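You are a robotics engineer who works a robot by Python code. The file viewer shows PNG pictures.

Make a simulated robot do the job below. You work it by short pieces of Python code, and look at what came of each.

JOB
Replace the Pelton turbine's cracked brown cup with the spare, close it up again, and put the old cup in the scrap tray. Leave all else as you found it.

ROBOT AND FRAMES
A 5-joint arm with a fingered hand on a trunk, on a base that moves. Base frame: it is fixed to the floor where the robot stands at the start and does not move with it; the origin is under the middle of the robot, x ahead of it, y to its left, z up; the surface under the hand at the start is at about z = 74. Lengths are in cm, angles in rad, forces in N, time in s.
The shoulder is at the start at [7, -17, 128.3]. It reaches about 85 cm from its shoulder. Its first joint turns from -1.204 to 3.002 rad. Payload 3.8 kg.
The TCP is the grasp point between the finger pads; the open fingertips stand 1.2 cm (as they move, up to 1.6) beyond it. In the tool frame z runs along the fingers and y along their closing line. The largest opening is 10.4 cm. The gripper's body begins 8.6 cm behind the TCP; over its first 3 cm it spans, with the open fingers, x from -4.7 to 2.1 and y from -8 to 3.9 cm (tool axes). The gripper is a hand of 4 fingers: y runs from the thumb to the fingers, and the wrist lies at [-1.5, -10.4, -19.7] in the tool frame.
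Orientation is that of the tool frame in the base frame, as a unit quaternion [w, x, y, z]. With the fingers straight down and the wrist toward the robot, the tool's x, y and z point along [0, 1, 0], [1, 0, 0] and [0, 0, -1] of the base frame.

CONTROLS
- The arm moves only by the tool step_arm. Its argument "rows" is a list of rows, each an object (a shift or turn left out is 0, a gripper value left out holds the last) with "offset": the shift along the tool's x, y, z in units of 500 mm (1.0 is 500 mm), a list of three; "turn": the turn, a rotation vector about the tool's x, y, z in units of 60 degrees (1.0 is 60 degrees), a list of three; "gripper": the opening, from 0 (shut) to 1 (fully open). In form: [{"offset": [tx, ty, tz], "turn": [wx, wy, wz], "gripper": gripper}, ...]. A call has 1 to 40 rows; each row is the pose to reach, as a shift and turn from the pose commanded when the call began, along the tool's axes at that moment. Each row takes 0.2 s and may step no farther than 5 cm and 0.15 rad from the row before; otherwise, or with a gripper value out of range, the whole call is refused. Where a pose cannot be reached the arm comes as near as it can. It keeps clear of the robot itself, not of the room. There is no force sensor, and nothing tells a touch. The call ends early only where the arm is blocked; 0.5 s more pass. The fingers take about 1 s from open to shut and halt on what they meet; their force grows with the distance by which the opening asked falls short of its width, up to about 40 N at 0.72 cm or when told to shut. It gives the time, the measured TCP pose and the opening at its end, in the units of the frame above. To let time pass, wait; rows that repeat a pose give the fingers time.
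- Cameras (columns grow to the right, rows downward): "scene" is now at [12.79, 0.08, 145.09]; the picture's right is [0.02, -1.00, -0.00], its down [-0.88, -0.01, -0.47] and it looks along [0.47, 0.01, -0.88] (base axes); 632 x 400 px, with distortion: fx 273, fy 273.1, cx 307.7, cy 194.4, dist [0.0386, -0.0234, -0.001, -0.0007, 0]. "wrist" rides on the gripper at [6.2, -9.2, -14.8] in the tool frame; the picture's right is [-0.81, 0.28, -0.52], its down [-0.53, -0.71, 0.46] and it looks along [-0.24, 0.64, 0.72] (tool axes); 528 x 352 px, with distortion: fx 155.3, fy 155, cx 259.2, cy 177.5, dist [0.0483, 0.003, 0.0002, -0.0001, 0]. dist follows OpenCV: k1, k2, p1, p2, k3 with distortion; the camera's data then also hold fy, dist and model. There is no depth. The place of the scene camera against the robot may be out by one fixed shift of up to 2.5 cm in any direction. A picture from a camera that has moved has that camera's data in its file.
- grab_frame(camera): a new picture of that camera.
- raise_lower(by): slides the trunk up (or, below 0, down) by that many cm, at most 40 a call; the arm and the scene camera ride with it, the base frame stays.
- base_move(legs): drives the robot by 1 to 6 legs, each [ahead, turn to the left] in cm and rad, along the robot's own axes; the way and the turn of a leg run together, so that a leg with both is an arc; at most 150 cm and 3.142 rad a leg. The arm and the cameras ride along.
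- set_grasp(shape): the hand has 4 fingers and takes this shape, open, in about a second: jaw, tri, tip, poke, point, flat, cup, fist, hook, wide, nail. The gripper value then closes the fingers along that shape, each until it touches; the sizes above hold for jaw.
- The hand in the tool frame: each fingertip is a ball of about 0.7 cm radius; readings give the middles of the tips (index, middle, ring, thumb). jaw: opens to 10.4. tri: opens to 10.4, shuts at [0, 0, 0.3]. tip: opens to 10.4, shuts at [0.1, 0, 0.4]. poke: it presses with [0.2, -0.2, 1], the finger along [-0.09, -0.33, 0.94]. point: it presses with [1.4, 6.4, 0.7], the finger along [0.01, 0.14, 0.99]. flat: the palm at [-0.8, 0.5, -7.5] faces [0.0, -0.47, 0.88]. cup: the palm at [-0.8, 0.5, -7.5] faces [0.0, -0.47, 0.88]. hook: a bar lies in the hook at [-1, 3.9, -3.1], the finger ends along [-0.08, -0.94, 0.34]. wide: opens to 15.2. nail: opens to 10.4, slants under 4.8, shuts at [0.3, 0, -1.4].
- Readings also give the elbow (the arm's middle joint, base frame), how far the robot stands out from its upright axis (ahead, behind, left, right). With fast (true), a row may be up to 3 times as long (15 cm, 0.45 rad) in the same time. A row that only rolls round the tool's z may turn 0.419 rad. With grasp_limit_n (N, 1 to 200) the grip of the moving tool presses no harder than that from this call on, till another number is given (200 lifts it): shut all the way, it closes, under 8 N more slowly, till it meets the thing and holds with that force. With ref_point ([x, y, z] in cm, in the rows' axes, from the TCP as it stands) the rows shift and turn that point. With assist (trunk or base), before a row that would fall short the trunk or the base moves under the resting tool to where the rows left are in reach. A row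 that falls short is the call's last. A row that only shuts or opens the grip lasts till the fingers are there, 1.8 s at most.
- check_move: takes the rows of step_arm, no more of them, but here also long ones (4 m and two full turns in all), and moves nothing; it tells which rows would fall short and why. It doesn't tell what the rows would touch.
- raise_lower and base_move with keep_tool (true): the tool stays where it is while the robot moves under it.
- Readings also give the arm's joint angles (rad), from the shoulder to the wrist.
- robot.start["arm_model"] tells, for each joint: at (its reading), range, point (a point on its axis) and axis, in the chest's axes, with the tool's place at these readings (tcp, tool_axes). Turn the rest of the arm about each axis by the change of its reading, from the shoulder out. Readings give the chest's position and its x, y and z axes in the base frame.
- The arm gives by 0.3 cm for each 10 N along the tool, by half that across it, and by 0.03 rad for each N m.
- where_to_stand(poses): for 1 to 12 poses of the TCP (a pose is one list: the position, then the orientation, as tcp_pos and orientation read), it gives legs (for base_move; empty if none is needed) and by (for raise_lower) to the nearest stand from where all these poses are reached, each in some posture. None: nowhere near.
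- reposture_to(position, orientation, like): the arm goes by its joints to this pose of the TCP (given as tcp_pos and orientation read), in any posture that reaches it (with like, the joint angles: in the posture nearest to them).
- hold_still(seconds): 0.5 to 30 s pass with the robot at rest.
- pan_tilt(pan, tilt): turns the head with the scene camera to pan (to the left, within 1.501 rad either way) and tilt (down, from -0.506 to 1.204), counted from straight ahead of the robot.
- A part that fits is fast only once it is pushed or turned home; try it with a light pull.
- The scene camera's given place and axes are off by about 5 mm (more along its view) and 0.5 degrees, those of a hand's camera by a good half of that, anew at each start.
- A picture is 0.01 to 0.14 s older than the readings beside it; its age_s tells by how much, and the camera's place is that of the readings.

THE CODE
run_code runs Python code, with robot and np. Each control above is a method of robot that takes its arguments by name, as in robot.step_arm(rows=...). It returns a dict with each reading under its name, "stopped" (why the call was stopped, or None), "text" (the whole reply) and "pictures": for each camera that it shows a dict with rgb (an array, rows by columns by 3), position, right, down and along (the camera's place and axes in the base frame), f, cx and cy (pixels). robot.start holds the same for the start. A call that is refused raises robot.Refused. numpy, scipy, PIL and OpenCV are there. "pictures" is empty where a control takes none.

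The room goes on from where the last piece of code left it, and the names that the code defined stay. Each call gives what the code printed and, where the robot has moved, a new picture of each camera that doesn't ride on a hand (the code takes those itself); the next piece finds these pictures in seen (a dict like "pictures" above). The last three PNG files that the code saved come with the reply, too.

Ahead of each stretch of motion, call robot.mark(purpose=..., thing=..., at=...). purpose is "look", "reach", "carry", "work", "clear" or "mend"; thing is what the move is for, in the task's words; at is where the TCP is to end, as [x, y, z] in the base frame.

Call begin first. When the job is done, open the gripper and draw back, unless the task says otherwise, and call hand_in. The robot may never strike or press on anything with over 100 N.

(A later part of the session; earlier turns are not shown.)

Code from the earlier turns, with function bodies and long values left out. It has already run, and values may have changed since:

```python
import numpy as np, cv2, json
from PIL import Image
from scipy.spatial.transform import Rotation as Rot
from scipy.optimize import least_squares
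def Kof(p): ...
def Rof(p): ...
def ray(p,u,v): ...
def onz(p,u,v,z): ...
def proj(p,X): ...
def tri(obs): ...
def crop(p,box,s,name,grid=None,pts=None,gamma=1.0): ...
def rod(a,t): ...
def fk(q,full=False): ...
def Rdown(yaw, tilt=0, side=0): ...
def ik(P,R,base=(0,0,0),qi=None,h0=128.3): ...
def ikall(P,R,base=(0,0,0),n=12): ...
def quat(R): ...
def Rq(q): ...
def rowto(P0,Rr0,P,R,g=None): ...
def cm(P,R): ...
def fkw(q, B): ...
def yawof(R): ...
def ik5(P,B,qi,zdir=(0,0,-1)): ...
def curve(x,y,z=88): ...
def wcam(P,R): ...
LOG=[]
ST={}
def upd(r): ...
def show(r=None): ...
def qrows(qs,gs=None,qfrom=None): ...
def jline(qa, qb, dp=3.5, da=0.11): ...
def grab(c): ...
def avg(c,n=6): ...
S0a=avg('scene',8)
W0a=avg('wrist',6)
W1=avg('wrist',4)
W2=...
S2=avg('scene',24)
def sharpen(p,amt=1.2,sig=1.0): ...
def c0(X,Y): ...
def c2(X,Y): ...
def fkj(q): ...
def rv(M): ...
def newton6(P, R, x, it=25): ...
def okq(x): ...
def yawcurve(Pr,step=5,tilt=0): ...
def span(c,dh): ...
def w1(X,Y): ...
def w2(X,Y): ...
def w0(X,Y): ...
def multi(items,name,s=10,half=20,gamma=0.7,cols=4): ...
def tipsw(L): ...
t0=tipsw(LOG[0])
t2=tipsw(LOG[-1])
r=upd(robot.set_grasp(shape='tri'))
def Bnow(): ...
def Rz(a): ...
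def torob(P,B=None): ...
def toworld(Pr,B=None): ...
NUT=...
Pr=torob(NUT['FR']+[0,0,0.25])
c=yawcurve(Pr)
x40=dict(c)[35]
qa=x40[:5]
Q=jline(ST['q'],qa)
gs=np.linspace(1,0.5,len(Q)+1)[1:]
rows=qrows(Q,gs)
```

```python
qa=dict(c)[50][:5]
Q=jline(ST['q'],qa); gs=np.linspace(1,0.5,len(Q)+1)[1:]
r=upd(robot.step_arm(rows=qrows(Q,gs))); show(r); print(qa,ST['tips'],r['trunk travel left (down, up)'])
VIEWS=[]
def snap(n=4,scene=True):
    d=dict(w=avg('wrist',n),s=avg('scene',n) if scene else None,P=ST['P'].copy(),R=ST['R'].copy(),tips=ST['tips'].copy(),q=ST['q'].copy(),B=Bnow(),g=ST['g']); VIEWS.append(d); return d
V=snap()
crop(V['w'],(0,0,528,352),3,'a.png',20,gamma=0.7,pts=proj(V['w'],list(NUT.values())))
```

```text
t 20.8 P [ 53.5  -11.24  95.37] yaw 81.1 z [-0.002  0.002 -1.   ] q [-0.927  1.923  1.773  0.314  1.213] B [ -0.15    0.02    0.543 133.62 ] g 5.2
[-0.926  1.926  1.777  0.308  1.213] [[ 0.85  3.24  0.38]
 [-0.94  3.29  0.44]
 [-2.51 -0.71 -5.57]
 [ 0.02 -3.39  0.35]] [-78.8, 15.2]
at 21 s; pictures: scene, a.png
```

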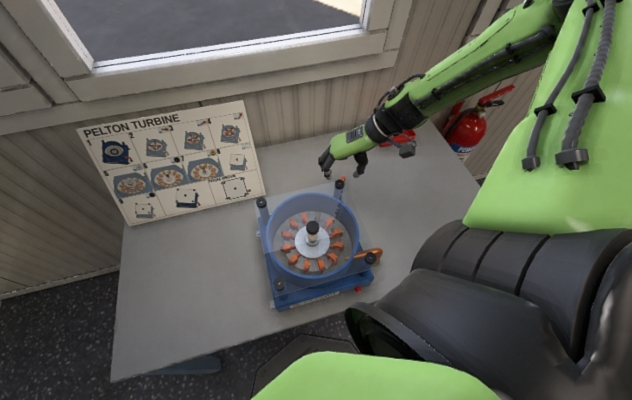

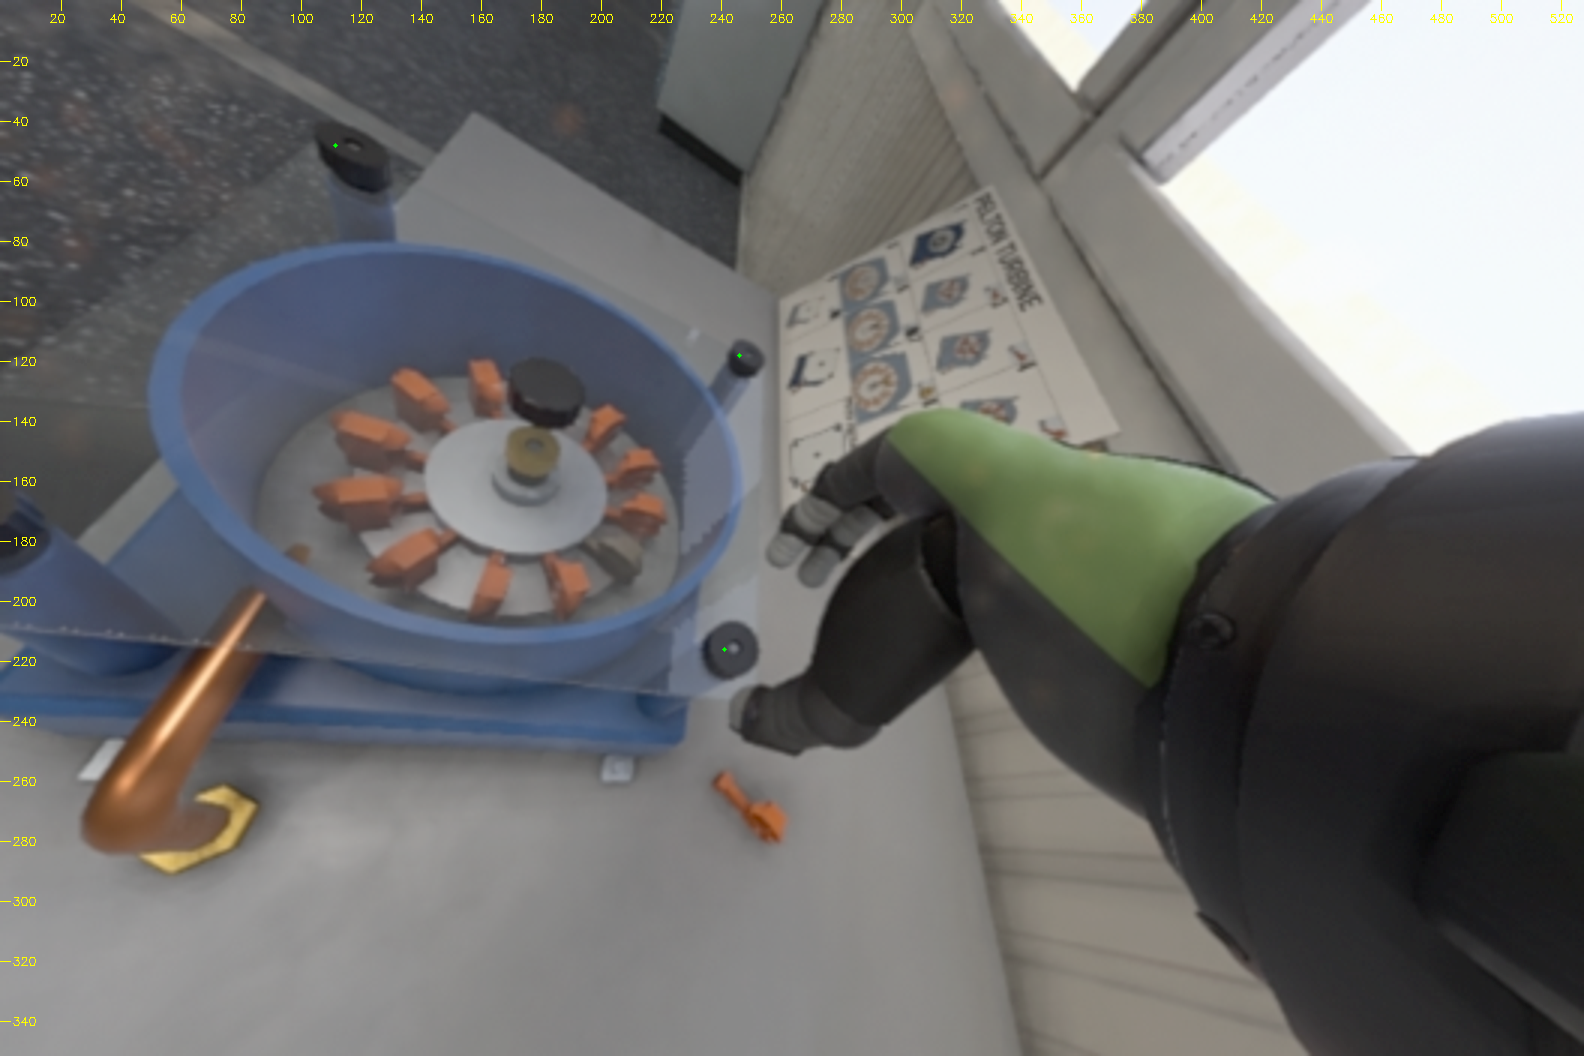

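```python
CMD={}
def sync(): CMD['P']=ST['P'].copy(); CMD['R']=ST['R'].copy()
def wrows(poses):
    return [rowto(CMD['P'],CMD['R'],*p) for p in poses]
def wgo(poses,**kw):
    r=upd(robot.step_arm(rows=wrows(poses),**kw))
    CMD['P']=np.array(poses[-1][0],float); CMD['R']=poses[-1][1].copy()
    e=ST['P']-CMD['P']; er=rv(ST['R']@CMD['R'].T)
    if r['stopped'] or 'short' in r['text']: print('!!',r['stopped'],r['text'].split('clock')[0])
    r['e']=e; r['er']=er
    return r
def rep(r):
    print('t %.1f P'%ST['t'],ST['P'],'yaw %.1f'%np.degrees(yawof(ST['R'])),'err',r.get('e'),r.get('er'),'q',ST['q'],'h %.2f'%ST['chest'][2],'g',ST['g'])
def ease(n):
    s=np.linspace(0,1,n+1)[1:]; return 0.5*s+0.5*(3*s**2-2*s**3)
sync(); hd=Bnow()[2]
y0=yawof(ST['R']); y1=hd+np.radians(-15); P0=ST['P'].copy(); P1=np.array([53.5,-11.0,93.1])
poses=[(P0+(P1-P0)*s,Rdown(y0+(y1-y0)*s),0.5-0.08*s) for s in ease(10)]
r=wgo(poses); rep(r); print(r['text'])
V=snap()
crop(V['w'],(0,0,528,352),3,'a.png',20,gamma=0.7,pts=proj(V['w'],list(NUT.values())))
```

```text
!! None 
t 21.5 P [ 53.53 -10.98  95.  ] yaw 77.0 err [0.03 0.02 1.9 ] [0.001 0.002 1.063] q [-0.92   1.909  1.798  0.251  1.26 ] h 133.41 g 5.14
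clock: 21.5
tcp_pos: [53.53, -10.98, 95.0]
orientation: [-0.001, 0.113, 0.994, 0.0]
gripper_width: 5.14
shape: tri
fingertips: [[0.8, 3.29, 0.39], [-0.94, 3.29, 0.44], [-2.51, -0.71, -5.57], [-0.08, -3.38, 0.33]]
joint angles: [-0.92, 1.909, 0.0, 1.798, 0.0, 0.251, 1.26]
elbow: [40.41, -32.67, 138.01]
out of reach, approached as far as the arm can: row 2 (row 2: the arm can't take that pose from this posture; short by 0.2 cm and 0.105 rad)
joints allow a turn about the tool's z of: [0.0, 0.0]
trunk travel left (down, up): [-78.8, 15.2]
robot x, y, heading: [-0.15, 0.02, 0.543]
stands out: [46.1, 27.2, 30.9, 55.9]
chest position: [0.0, -0.01, 133.41]
chest axes: [[0.8562, 0.5166, 0.0], [-0.5166, 0.8562, 0.0003], [0.0002, -0.0003, 1.0]]
head pan, tilt: [-0.651, 1.0]
at 22 s; pictures: scene, a.png
```

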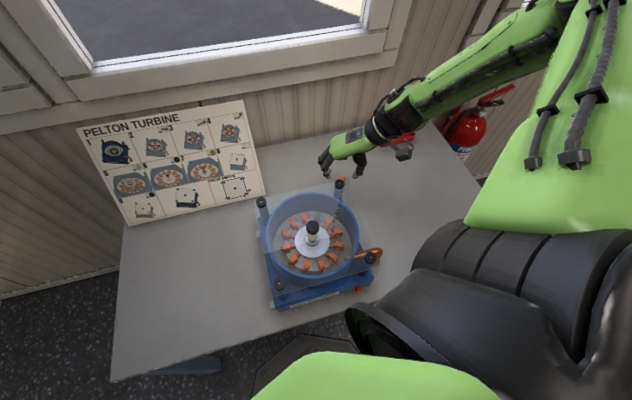

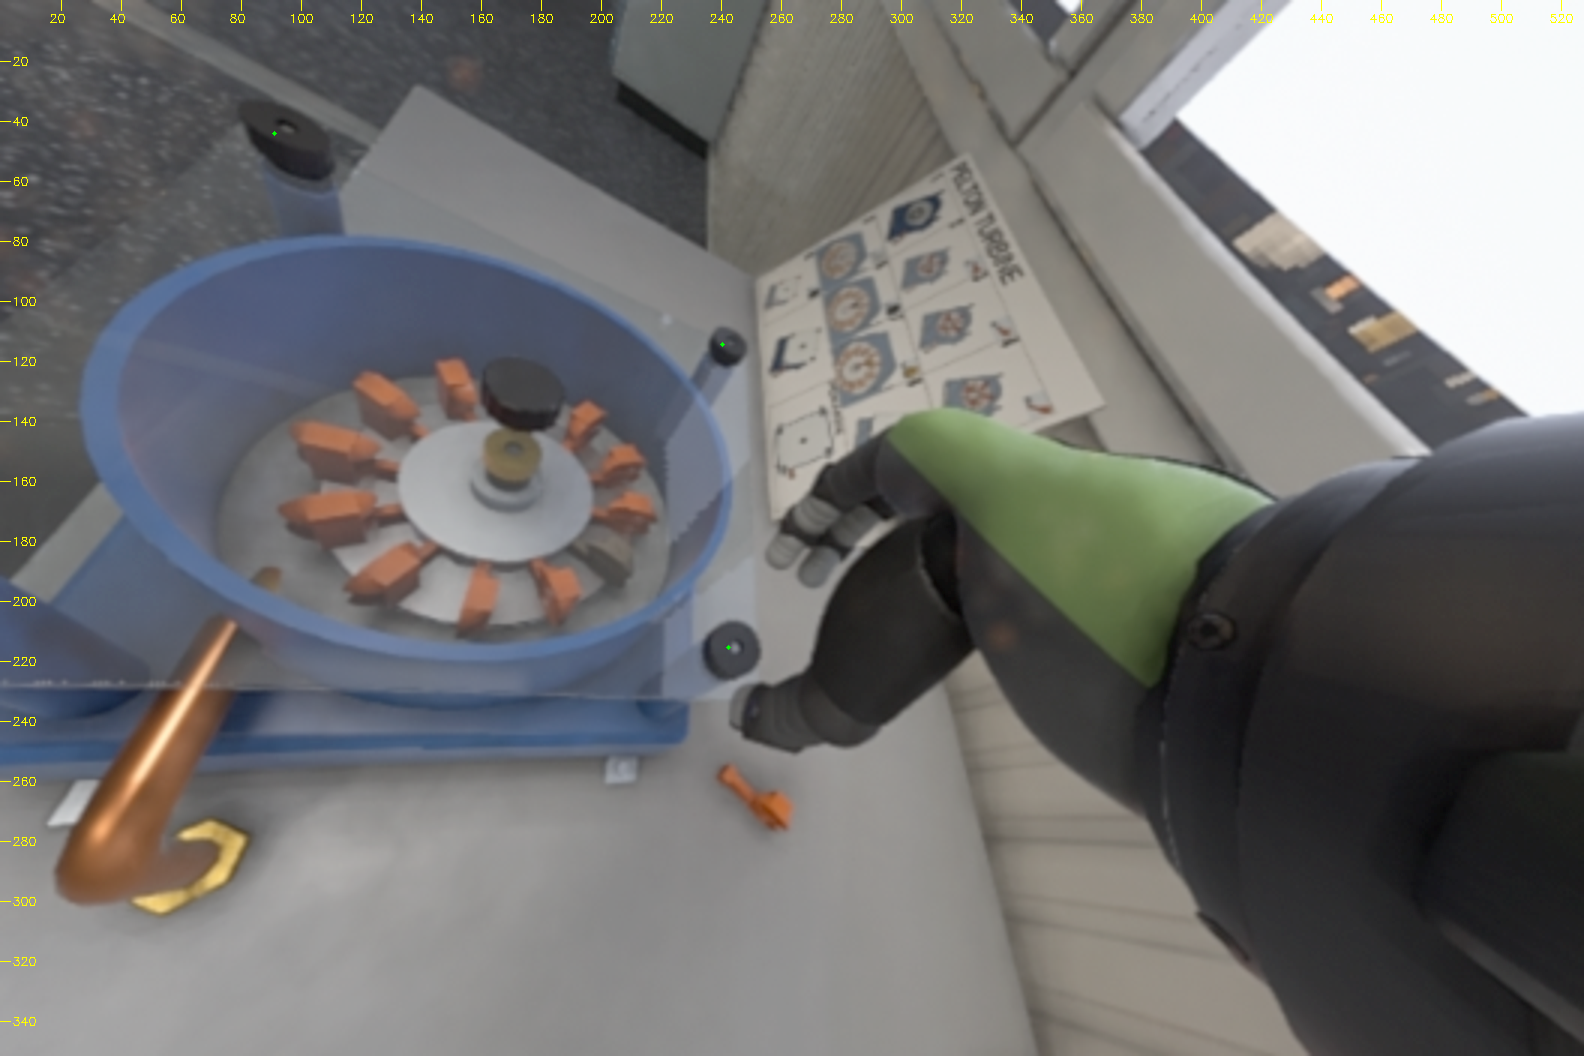

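```python
sync()
def okrows(rows):
    t=robot.check_move(rows=rows)['text']; return ('every row is in reach' in t),t
for dz in np.arange(-0.8,0.81,0.1):
    ok,t=okrows(wrows([(CMD['P']+[0,0,dz],CMD['R'])])); print(round(dz,1),ok,t[60:120] if not ok else t.split('\n')[1][-95:])
G=np.array([0,0,0.38])
def solve5(Pw,Rw,qi,B,wt=(1,1,30),G=G,it=40):
    # tool point G at Pw exactly; orientation as near as the weights (base axes) allow
    q=np.array(qi,float); Rb=Rz(B[2]); Pr=Rb.T@(np.array(Pw,float)-[B[0],B[1],B[3]]); Rr=Rb.T@Rw
    Wt=np.r_[100,100,100,np.array(wt,float)*10]
    for i in range(it):
        p,r,Jm=fkj(q); g=r@G; Jg=Jm[:,:5].copy(); Jg[:3]+=np.cross(Jg[3:].T,g).T
        e=np.r_[Pr-p-g,rv(Rr@r.T)]
        d=np.linalg.lstsq(np.vstack([Wt[:,None]*Jg,1e-3*np.eye(5)]),np.r_[Wt*e,np.zeros(5)],rcond=None)[0]
        m=max(np.abs(d).max()/0.2,1); q+=d/m
        if np.abs(d).max()<1e-5: break
    p,r=fk(q); return q,np.linalg.norm(Pr-p-r@G),rv(r@Rr.T)
B=Bnow()
for h in (130.0,130.6):
  q=ST['q']; print(h)
  for yw in range(90,-31,-10):
    q,e,er=solve5([53.5,-11,90.9],Rdown(B[2]+np.radians(yw)),q,[B[0],B[1],B[2],h-0.1]); print(yw,q,round(e,3),np.degrees(er))
```

```text
-0.8 False  from this posture; short by 0.7 cm and 0.0 rad; no clear po
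-0.7 False  from this posture; short by 0.6 cm and 0.0 rad; no clear po
-0.6 False  from this posture; short by 0.5 cm and 0.0 rad; no clear po
-0.5 False  from this posture; short by 0.4 cm and 0.0 rad; no clear po
-0.4 False  from this posture; short by 0.3 cm and 0.0 rad; no clear po
-0.3 True ase frame): [[53.5, -7.7, 94.3], [55.2, -7.9, 94.3], [55.8, -12.2, 100.3], [52.8, -14.2, 94.4]]
-0.2 True ase frame): [[53.5, -7.7, 94.4], [55.2, -7.9, 94.4], [55.8, -12.2, 100.4], [52.8, -14.2, 94.5]]
-0.1 True ase frame): [[53.5, -7.7, 94.5], [55.2, -7.9, 94.5], [55.8, -12.2, 100.5], [52.8, -14.2, 94.6]]
-0.0 True ase frame): [[53.5, -7.7, 94.6], [55.2, -7.9, 94.6], [55.8, -12.2, 100.6], [52.8, -14.2, 94.7]]
0.1 True ase frame): [[53.5, -7.7, 94.7], [55.2, -7.9, 94.7], [55.8, -12.2, 100.7], [52.8, -14.2, 94.8]]
0.2 True ase frame): [[53.5, -7.7, 94.8], [55.2, -7.9, 94.8], [55.8, -12.2, 100.8], [52.8, -14.2, 94.9]]
0.3 True ase frame): [[53.5, -7.7, 94.9], [55.2, -7.9, 94.9], [55.8, -12.2, 100.9], [52.8, -14.2, 95.0]]
0.4 False  from this posture; short by 0.3 cm and 0.0 rad; no clear po
0.5 False  from this posture; short by 0.4 cm and 0.0 rad; no clear po
0.6 False  from this posture; short by 0.5 cm and 0.0 rad; no clear po
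0.7 False  from this posture; short by 0.6 cm and 0.0 rad; no clear po
0.8 False  from this posture; short by 0.7 cm and 0.0 rad; no clear po
130.0
90 [-1.085  2.236  1.63   0.608  0.782] 0.0 [-7.879 -1.975  0.   ]
80 [-1.044  2.169  1.686  0.501  0.891] 0.0 [-7.909 -1.653 -0.   ]
70 [-1.006  2.098  1.733  0.403  0.996] 0.0 [-7.062 -1.206 -0.001]
60 [-0.97   2.023  1.773  0.316  1.099] 0.0 [-5.289 -0.767 -0.001]
50 [-0.936  1.945  1.803  0.243  1.205] 0.0 [-2.499 -0.37  -0.001]
40 [-0.907  1.873  1.82   0.19   1.326] 0.0 [1.392 0.263 0.001]
30 [-0.888  1.82   1.824  0.158  1.473] 0.0 [6.276 1.431 0.004]
20 [-0.88   1.785  1.818  0.14   1.643] 0.0 [11.922  2.713  0.008]
10 [-0.877  1.76   1.809  0.13   1.825] 0.001 [18.124  3.527  0.004]
0 [-0.92   1.839  1.815  0.084  2.106] 0.475 [22.943  7.099 -1.597]
-10 [-0.914  1.808  1.873 -0.041  2.235] 1.081 [25.909  3.673 -1.279]
-20 [-1.033  2.045  2.18  -0.844  2.338] 0.0 [-0.095 -1.75   0.   ]
-30 [-1.1    2.13   2.212 -0.992  2.598] 0.0 [ 0.653 -4.993  0.002]
130.6
90 [-1.101  2.255  1.64   0.569  0.79 ] 0.0 [-9.506 -1.923  0.001]
80 [-1.062  2.193  1.697  0.457  0.9  ] 0.0 [-9.841 -1.423 -0.   ]
70 [-1.028  2.13   1.748  0.353  1.009] 0.0 [-9.384 -0.753 -0.001]
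60 [-0.995  2.064  1.792  0.254  1.115] 0.0 [-8.128 -0.083 -0.002]
50 [-0.964  1.994  1.831  0.162  1.22 ] 0.0 [-6.057  0.364 -0.002]
40 [-0.932  1.916  1.865  0.079  1.32 ] 0.0 [-3.111  0.321 -0.001]
30 [-0.9    1.832  1.886  0.018  1.426] 0.0 [ 1.082 -0.01   0.001]
20 [-0.884  1.782  1.882  0.     1.581] 0.0 [6.81  0.845 0.004]
10 [-0.894  1.801  2.041 -0.375  1.653] 0.0 [-0.861 -1.019 -0.   ]
0 [-0.938  1.885  2.075 -0.499  1.889] 0.0 [0.321 0.826 0.   ]
-10 [-0.996  1.987  2.119 -0.66   2.131] 0.0 [ 0.165  1.061 -0.   ]
-20 [-1.061  2.083  2.162 -0.829  2.379] 0.0 [ 0.018 -0.69   0.   ]
-30 [-1.124  2.159  2.194 -0.979  2.629] 0.0 [ 0.794 -4.251  0.002]
at 22 s; pictures: scene
```

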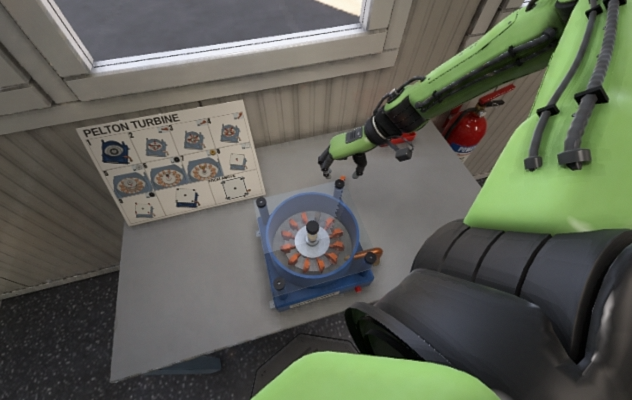

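```python
def hsens(x):
    p,r,Jm=fkj(x[:5]); Ji=np.linalg.inv(Jm); return Ji[5]   # dh per unit twist
def span2(c,tol=0.2,tilt=np.radians(4)):
    c=[(y,x) for y,x in c if okq(x)]; best=(0,0,0)
    env=[(x[5]-tol-tilt*np.linalg.norm(hsens(x)[3:5]),x[5]+tol+tilt*np.linalg.norm(hsens(x)[3:5])) for y,x in c]
    for i in range(len(c)):
        lo,hi=env[i]
        for j in range(i+1,len(c)):
            if c[j][0]-c[j-1][0]>5.1: break
            lo=max(lo,env[j][0]);hi=min(hi,env[j][1])
            if lo>hi: break
            if c[j][0]-c[i][0]>best[1]-best[0]: best=(c[i][0],c[j][0],(lo+hi)/2)
    return best
ys=list(range(-22,-47,-3)); print('   ',ys)
CUR={}
for x in np.arange(26,44,2):
    for y in ys: CUR[x,y]=yawcurve(np.array([x,y,91.3]))
for tl in (0,3,5):
  print('tilt',tl)
  for x in np.arange(26,44,2):
    print(x,' '.join('%4d..%3d@%3.0f'%span2(CUR[x,y],0.2,np.radians(tl)) for y in ys))
for y,x in CUR[34,-31]:
    if y%10==0: print(y,x,hsens(x))
```

```text
[-22, -25, -28, -31, -34, -37, -40, -43, -46]
tilt 0
26   50.. 95@131   40.. 70@133   20.. 55@135    5.. 35@138   10.. 20@140    0..  5@142    5.. 10@142    0..  0@  0    0..  0@  0
28   50.. 85@129   40.. 85@132   30.. 70@134   15.. 50@136  -15.. 35@138  -10.. 10@140  -15.. -5@142  -25..-15@143  -30..-10@143
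30   50.. 80@128   40.. 80@131   30.. 70@133   20.. 55@135   10.. 40@137    0.. 30@138  -10.. 20@139  -15.. 10@140  -20..  5@141
32   50.. 75@127   40.. 70@130   35.. 65@132   25.. 55@134   15.. 45@135    5.. 35@137    0.. 25@138  -10.. 15@138  -15.. 10@139
34   45.. 70@125   40.. 65@128   35.. 65@130   25.. 55@132   15.. 45@134   10.. 35@135    0.. 30@136   -5.. 20@137  -10.. 15@137
36   40.. 60@124   35.. 60@127   30.. 60@129   25.. 55@131   15.. 45@132   10.. 35@134    5.. 30@135   -5.. 20@135  -10.. 15@136
38   35.. 55@122   30.. 55@125   30.. 55@127   20.. 50@129   15.. 45@131   10.. 35@132    0.. 30@133   -5.. 20@134  -15.. 15@134
40   20.. 50@120   20.. 50@123   20.. 50@126   15.. 45@128   10.. 40@129    5.. 35@131   -5.. 25@132  -20.. 20@133  -25..  5@133
42   30.. 35@118   15.. 35@122    5.. 40@124    0.. 40@126   -5.. 35@128  -10.. 25@129  -10.. 20@130  -15..  5@131  -15..  0@132
tilt 3
26   50..105@131   25.. 70@133  -10.. 55@135  -10.. 50@137  -15.. 50@139  -15.. 40@140  -20.. 30@141  -25.. 25@142  -30.. 20@143
28   45..105@129   25.. 90@132    5.. 75@134  -15.. 65@136  -15.. 60@137  -20.. 45@139  -25.. 35@140  -30.. 30@141  -40.. 20@141
30   45..100@128   30..110@131   20.. 90@133    5.. 75@135  -10.. 60@136  -20.. 50@137  -30.. 40@138  -30.. 30@139  -35.. 25@140
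32   40.. 90@127   30..105@129   25..105@132   10.. 80@133    0.. 60@135  -10.. 50@136  -15.. 40@137  -20.. 35@138  -25.. 25@139
34   40.. 80@125   30.. 80@128   25.. 80@130   15.. 70@132    5.. 60@134    0.. 50@135  -10.. 40@136  -15.. 35@137  -20.. 25@137
36   35.. 70@123   30.. 70@127   25.. 70@129   55..110@130   10.. 55@132    0.. 50@134   -5.. 40@135  -15.. 30@135  -30.. 25@136
38   25.. 65@122   15.. 65@125   15.. 65@127   10.. 60@129    5.. 55@131    0.. 45@132  -25.. 35@133  -25.. 30@134  -30.. 20@134
40   20.. 55@120    5.. 60@123   -5.. 60@126  -15.. 60@128  -15.. 50@129  -20.. 45@131  -20.. 35@132  -25.. 30@132  -25.. 20@133
42   30.. 45@118   10.. 55@121    0.. 55@124  -10.. 55@126  -15.. 50@128  -20.. 45@129  -20.. 35@130  -25.. 25@131  -25.. 20@131
tilt 5
26   50..105@131   25.. 70@133  -10.. 55@135  -10.. 50@137  -15.. 50@138  -15.. 45@140  -20.. 45@141  -25.. 35@141  -30.. 30@142
28   45..105@129   25.. 90@132    5.. 75@134  -15.. 65@136  -15.. 60@137  -20.. 55@138  -25.. 50@139  -30.. 40@140  -40.. 35@141
30   45..105@128   25..110@131   10.. 90@133   -5.. 75@135  -15.. 70@136  -25.. 65@137  -30.. 50@138  -35.. 45@139  -35.. 35@139
32   40..100@127   25..105@129   15..105@132    5.. 90@133   -5.. 80@135  -15.. 65@136  -20.. 55@137  -25.. 45@138  -30.. 35@138
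34   40.. 90@125   25..105@128   20..110@130   10..100@132    0.. 90@134  -10.. 65@135  -15.. 50@136  -20.. 45@136  -35.. 35@137
36   35.. 80@123   20.. 85@127   15..105@129   10..110@131    0.. 70@132   -5.. 60@134  -30.. 50@134  -30.. 40@135  -30.. 35@136
38   25.. 70@122   10.. 75@125  -10.. 80@127  -15.. 75@129  -20.. 65@131  -20.. 55@132  -25.. 45@133  -25.. 35@134  -30.. 30@134
40   20.. 60@120    5.. 70@123   -5.. 70@125  -15.. 70@128  -15.. 65@129  -20.. 55@130  -20.. 45@132  -25.. 35@132  -25.. 30@133
42   30.. 55@117   10.. 60@121    0.. 65@124  -10.. 65@126  -15.. 60@127  -20.. 55@129  -20.. 45@130  -25.. 40@130  -25.. 30@131
-20 [ -1.069   2.068   2.472  -1.137   2.363 127.952] [ 0.3   -0.449  1.     3.52  37.989 -6.925]
-10 [ -0.96    1.829   2.44   -0.977   1.97  128.198] [-0.298 -0.896  1.    16.286 15.976  6.786]
0 [ -0.925   1.699   2.37   -0.799   1.699 129.652] [-0.599 -0.958  1.    16.829  4.006  8.678]
10 [ -0.923   1.656   2.293  -0.617   1.517 130.996] [-0.688 -0.861  1.    13.26  -0.339  6.464]
20 [ -0.934   1.667   2.221  -0.442   1.386 131.887] [-0.695 -0.74   1.     8.958 -1.216  3.778]
30 [ -0.95    1.706   2.155  -0.276   1.281 132.341] [-0.687 -0.634  1.     4.787 -1.222  1.515]
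40 [ -0.966   1.762   2.095  -0.119   1.188 132.445] [-0.688 -0.551  1.     0.878 -1.322 -0.235]
50 [ -0.983   1.827   2.039   0.029   1.1   132.287] [-0.702 -0.488  1.    -2.767 -1.802 -1.496]
60 [ -1.001   1.899   1.987   0.167   1.013 131.952] [-0.73  -0.446  1.    -6.15  -2.705 -2.267]
70 [ -1.021   1.975   1.938   0.295   0.925 131.527] [-0.77  -0.424  1.    -9.266 -3.973 -2.507]
80 [ -1.044   2.054   1.892   0.412   0.833 131.112] [ -0.816  -0.424   1.    -12.097  -5.49   -2.137]
90 [ -1.072   2.136   1.849   0.516   0.735 130.822] [ -0.862  -0.444   1.    -14.606  -7.08   -1.059]
100 [ -1.108   2.22    1.805   0.605   0.632 130.789] [ -0.899  -0.485   1.    -16.753  -8.502   0.819]
110 [ -1.155   2.305   1.761   0.676   0.521 131.157] [ -0.914  -0.54    1.    -18.528  -9.458   3.534]
120 [ -1.214   2.393   1.714   0.729   0.406 132.069] [ -0.899  -0.601   1.    -20.026  -9.654   7.042]
130 [ -1.289   2.481   1.659   0.763   0.287 133.656] [ -0.847  -0.657   1.    -21.571  -8.873  11.256]
140 [ -1.381   2.571   1.591   0.779   0.17  136.04 ] [ -0.76   -0.694   1.    -23.836  -7.033  16.202]
150 [ -1.497   2.662   1.497   0.784   0.056 139.375] [ -0.648  -0.694   1.    -28.025  -4.179  22.259]
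160 [ -1.646   2.753   1.356   0.79   -0.048 143.935] [ -0.523  -0.624   1.    -36.267  -0.525  30.478]
170 [ -1.858   2.845   1.108   0.829  -0.138 150.236] [ -0.413  -0.386   1.    -51.726   2.673  42.376]
at 22 s; pictures: none, as the robot has not moved
```

```python
def Hnom(): return 54.8-ST['r']['trunk travel left (down, up)'][0]
def Bn():
    B=Bnow(); B[3]=Hnom(); return B
def soft5(Pw,Rw,qi,B,sp=(0.12,0.12,0.12),st=0.05,sy=0.002,G=G,it=60):
    q=np.array(qi,float); Rb=Rz(B[2]); Pr=Rb.T@(np.array(Pw,float)-[B[0],B[1],B[3]]); Rr=Rb.T@Rw
    Wt=1/np.r_[sp,st,st,sy]
    for i in range(it):
        p,r,Jm=fkj(q); g=r@G; Jg=Jm[:,:5].copy(); Jg[:3]+=np.cross(Jg[3:].T,g).T
        e=np.r_[Pr-p-g,rv(Rr@r.T)]
        d=np.linalg.lstsq(np.vstack([Wt[:,None]*Jg,3*np.eye(5)]),np.r_[Wt*e,np.zeros(5)],rcond=None)[0]
        m=max(np.abs(d).max()/0.15,1); q+=d/m
        if np.abs(d).max()<1e-5: break
    P,R=fkw(q,B); return q,P,R,(P+R@G-Pw)
B=Bn(); print(B,ST['P'],fkw(ST['q'],Bnow())[0])
sync(); y0=yawof(ST['R']); y1=B[2]+np.radians(-20); q=ST['q']; poses=[]
for s in ease(11):
    q,P,R,e=soft5([53.5,-11.0,94.2],Rdown(y0+(y1-y0)*s),q,B,sp=(0.01,0.01,5),st=0.005); poses.append((P,R,0.5-0.06*s)); print(P,q)
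ok,t=okrows(wrows(poses)); print(t)
if ok:
    r=wgo(poses); rep(r); print(fkw(ST['q'],Bnow())[0])
    V=snap()
    crop(V['w'],(0,0,528,352),3,'a.png',20,gamma=0.7,pts=proj(V['w'],list(NUT.values())))
```

```text
[  0.     -0.01    0.543 133.6  ] [ 53.53 -10.98  95.  ] [ 53.483 -11.036  94.968]
[ 53.5   -11.     94.906] [-0.915  1.89   1.823  0.187  1.295]
[ 53.5   -11.     94.605] [-0.91   1.868  1.854  0.106  1.348]
[ 53.5  -11.    94.33] [-0.905  1.845  1.892  0.006  1.414]
[ 53.5   -11.     94.152] [-0.902  1.827  1.935 -0.108  1.493]
[ 53.5   -11.     94.122] [-0.901  1.818  1.982 -0.232  1.587]
[ 53.5   -11.     94.255] [-0.906  1.825  2.03  -0.359  1.697]
[ 53.5   -11.     94.496] [-0.92   1.851  2.075 -0.483  1.825]
[ 53.5   -11.     94.717] [-0.945  1.9    2.112 -0.596  1.97 ]
[ 53.5   -11.     94.748] [-0.983  1.967  2.138 -0.693  2.126]
[ 53.5   -11.     94.479] [-1.031  2.042  2.15  -0.769  2.278]
[ 53.5   -11.     93.971] [-1.081  2.11   2.149 -0.821  2.406]
every row is in reach
fingertips at the last pose, as now bent (base frame): [[56.5, -9.6, 93.6], [57.0, -11.2, 93.6], [53.3, -13.6, 99.6], [50.3, -11.6, 93.7]]
t 24.1 P [ 53.45 -11.    94.07] yaw 11.3 err [-0.05   0.     0.099] [0.004 0.002 0.003] q [-1.073  2.1    2.15  -0.815  2.395] h 133.64 g 4.68
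[ 53.662 -10.942  94.121]
at 24 s; pictures: scene, a.png
```

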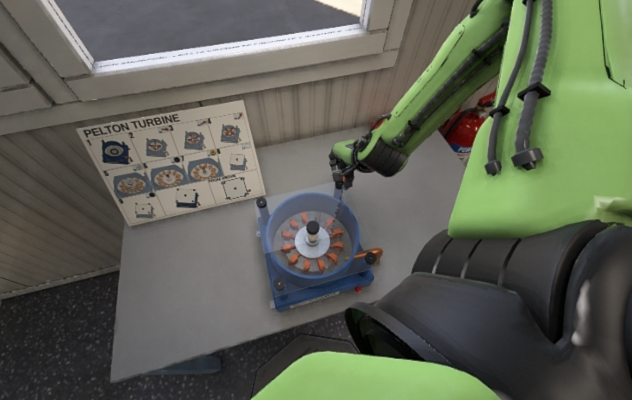

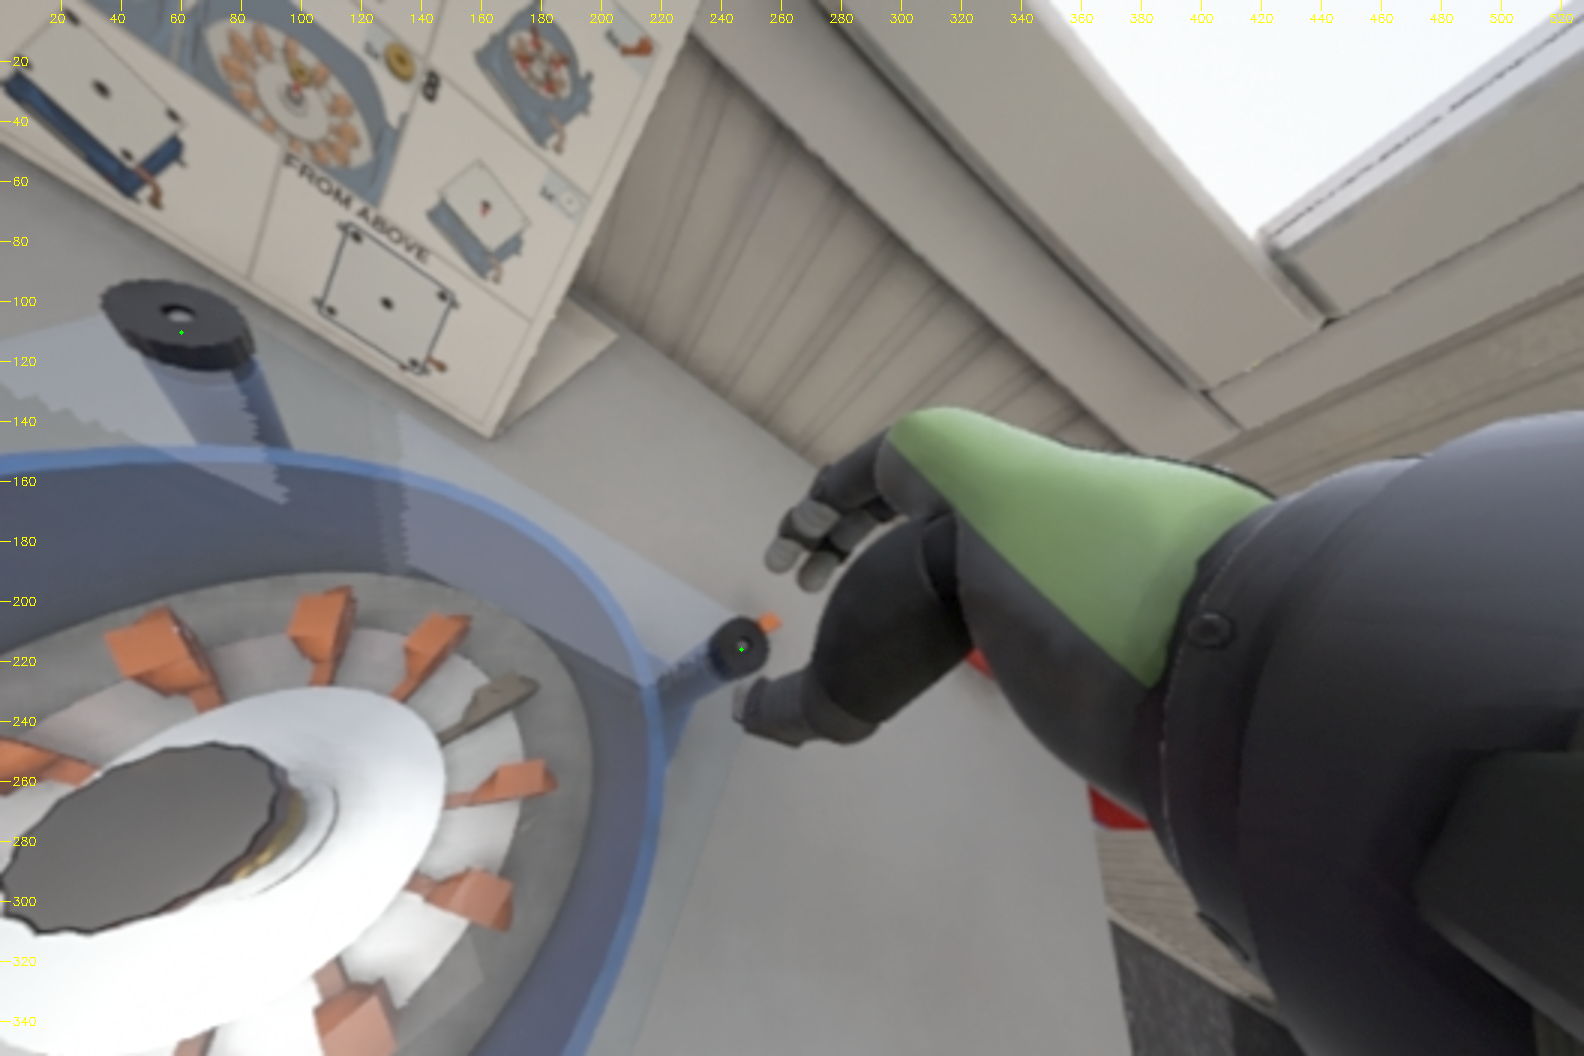

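```python
from scipy.ndimage import map_coordinates, gaussian_filter
# parameters
PN=['cx','cy','ang','half','zn','rn','zr','Ro','Ri','zk','rk','zd','rd','zb','rb','zf']
GEO=dict(cx=41.3,cy=-2.7,ang=0.175,half=10.33,zn=91.2,rn=1.1,zr=89.7,Ro=10.3,Ri=9.8,zk=91.7,rk=1.45,zd=83.1,rd=4.4,zb=87.0,rb=1.1,zf=79.5)
SG=dict(FL=(1,1),FR=(1,-1),NR=(-1,-1),NL=(-1,1))
def nutxy(g,k): return np.array([g['cx'],g['cy']])+Rz(g['ang'])[:2,:2]@(np.array(SG[k])*g['half'])
def circ_of(g,name):
    c=np.array([g['cx'],g['cy']])
    if name in SG: return np.r_[nutxy(g,name),g['zn']],g['rn']
    z,r=dict(Ro=('zr','Ro'),Ri=('zr','Ri'),knob=('zk','rk'),disc=('zd','rd'),brass=('zb','rb'),floor=('zf','Ri'))[name]
    return np.r_[c,g[z]],g[r]
CAL=dict(w=np.zeros(6),s=np.zeros(6),so=np.zeros(3))
def corr(p,kind,cal=None,dv=None,hd=0):
    cal=CAL if cal is None else cal
    M=Rof(p); u,_,vt=np.linalg.svd(M); M=u@vt; m=cal[kind]
    pos=np.array(p['position'],float)+M.T@m[:3]; M=Rot.from_rotvec(m[3:]).as_matrix()@M
    if kind=='s': pos=pos+Rz(hd)@cal['so']
    if dv is not None: pos=pos+dv[:3]; M=M@Rot.from_rotvec(dv[3:]).as_matrix()
    c=dict(p); c['position']=pos; c['right'],c['down'],c['along']=M; return c
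def s3(X,Y): return (X/3-.5,Y/3-.5)
BV=[dict(p=S0a,k='s',hd=0,pts=dict(FL=c0(212,231)[1:],FR=c0(819,154)[1:],NR=c0(988,727)[1:],NL=c0(275,831)[1:],knob=c0(573,450)[1:],disc=c0(563,567)[1:])),
    dict(p=S2,k='s',hd=0,pts=dict(FL=c2(177,90)[1:],FR=c2(979,81)[1:],NR=c2(1408,816)[1:],NL=c2(134,832)[1:],knob=c2(657,351)[1:],disc=c2(610,608)[1:],brass=c2(627,492)[1:])),
    dict(p=W1,k='w',hd=0,pts=dict(FR=s3(315,595),FL=s3(198,383))),
    dict(p=W2,k='w',hd=0,pts=dict(FR=w2(565,461)[1:])),
    dict(p=VIEWS[0]['w'],k='w',hd=0,pts=dict(NL=s3(352,147),FL=s3(745,355),FR=s3(733,648),knob=s3(546,385),brass=s3(534,446))),
    dict(p=VIEWS[1]['w'],k='w',hd=0,pts=dict(NL=s3(287,127),FL=s3(728,343),FR=s3(734,648),knob=s3(522,386),brass=s3(514,449))),
    dict(p=VIEWS[2]['w'],k='w',hd=0,pts=dict(FL=s3(178,314),FR=s3(742,645))),
    dict(p=VIEWS[0]['s'],k='s',hd=0.543,pts=dict(FL=(261.5,201),FR=(340,184),NR=(371,257),NL=(279,286)))]
for v in BV: v['dv']=np.zeros(6); v['edges']=[]
def pack(): return np.r_[[GEO[k] for k in PN],CAL['w'],CAL['s'],CAL['so'],np.concatenate([v['dv'] for v in BV])]
def unpack(x):
    n=len(PN); g=dict(zip(PN,x[:n])); cal=dict(w=x[n:n+6],s=x[n+6:n+12],so=x[n+12:n+15]); return g,cal,x[n+15:].reshape(-1,6)
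GEO0=dict(GEO)
def resid(x,ptw=1.0):
    g,cal,dv=unpack(x); out=[np.array([(g[k]-GEO0[k])/3 for k in PN]),cal['w']/np.r_[[.2]*3,[.004]*3],cal['s']/np.r_[[.4]*3,[.007]*3],cal['so']/1.5,(dv/np.r_[[.07]*3,[.002]*3]).ravel()]
    for v,d in zip(BV,dv):
        c=corr(v['p'],v['k'],cal,d,v['hd'])
        for k,uv in v['pts'].items(): out.append(ptw*(proj(c,circ_of(g,k)[0])[0]-uv)/0.6)
        for name,th,uv,nr,wt in v['edges']:
            C,r=circ_of(g,name); X=C+r*np.c_[np.cos(th),np.sin(th),0*th]
            e=((proj(c,X)-uv)*nr).sum(1)/0.35; out.append(wt*np.sign(e)*np.sqrt(2*np.log1p(e*e/2)))
    return np.concatenate(out)
def solveBA(ptw=1.0):
    s=least_squares(resid,pack(),args=(ptw,),x_scale='jac',max_nfev=30); g,cal,dv=unpack(s.x); GEO.update(g); CAL.update(cal)
    for v,d in zip(BV,dv): v['dv']=d
    sd=np.sqrt(np.diag(np.linalg.inv(s.jac.T@s.jac)))
    print({k:(round(GEO[k],3),round(sd[i],2)) for i,k in enumerate(PN)}); print(CAL,'cost',s.cost,len(s.fun)); return s
def camof(v): return corr(v['p'],v['k'],CAL,v['dv'],v['hd'])
def circpts(name,n=40,g=None):
    C,r=circ_of(GEO if g is None else g,name); th=np.linspace(0,2*np.pi,n,endpoint=False); return th,C+r*np.c_[np.cos(th),np.sin(th),0*th]
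def overlay(c,box,s,name,names=('FL','FR','NR','NL','Ro','Ri','knob','disc','brass','floor'),gamma=0.7):
    X=np.vstack([circpts(k,60 if k in('Ro','Ri','floor','disc') else 14)[1] for k in names]); X=X[((X-c['position'])@c['along'])>2]
    crop(c,box,s,name,20,pts=proj(c,X),gamma=gamma)
s=solveBA()
overlay(camof(BV[1]),(260,150,520,320),6,'a.png'); overlay(camof(BV[4]),(0,30,280,250),5,'b.png'); overlay(camof(BV[6]),(0,80,280,352),4,'c.png')
```

```text
{'cx': (np.float64(41.431), np.float64(0.12)), 'cy': (np.float64(-2.291), np.float64(0.11)), 'ang': (np.float64(0.166), np.float64(0.0)), 'half': (np.float64(10.47), np.float64(0.06)), 'zn': (np.float64(91.161), np.float64(0.21)), 'rn': (np.float64(1.1), np.float64(3.0)), 'zr': (np.float64(89.7), np.float64(3.0)), 'Ro': (np.float64(10.3), np.float64(3.0)), 'Ri': (np.float64(9.8), np.float64(3.0)), 'zk': (np.float64(91.861), np.float64(0.21)), 'rk': (np.float64(1.45), np.float64(3.0)), 'zd': (np.float64(83.055), np.float64(0.27)), 'rd': (np.float64(4.4), np.float64(3.0)), 'zb': (np.float64(87.257), np.float64(0.24)), 'rb': (np.float64(1.1), np.float64(3.0)), 'zf': (np.float64(79.5), np.float64(3.0))}
{'w': array([-0.119, -0.028,  0.091, -0.002, -0.003, -0.002]), 's': array([-0.42 , -0.202, -0.003, -0.001,  0.001, -0.002]), 'so': array([ 0.283, -0.362, -1.042])} cost 20.428057148704347 143
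at 24 s; pictures: a.png, b.png, c.png
```

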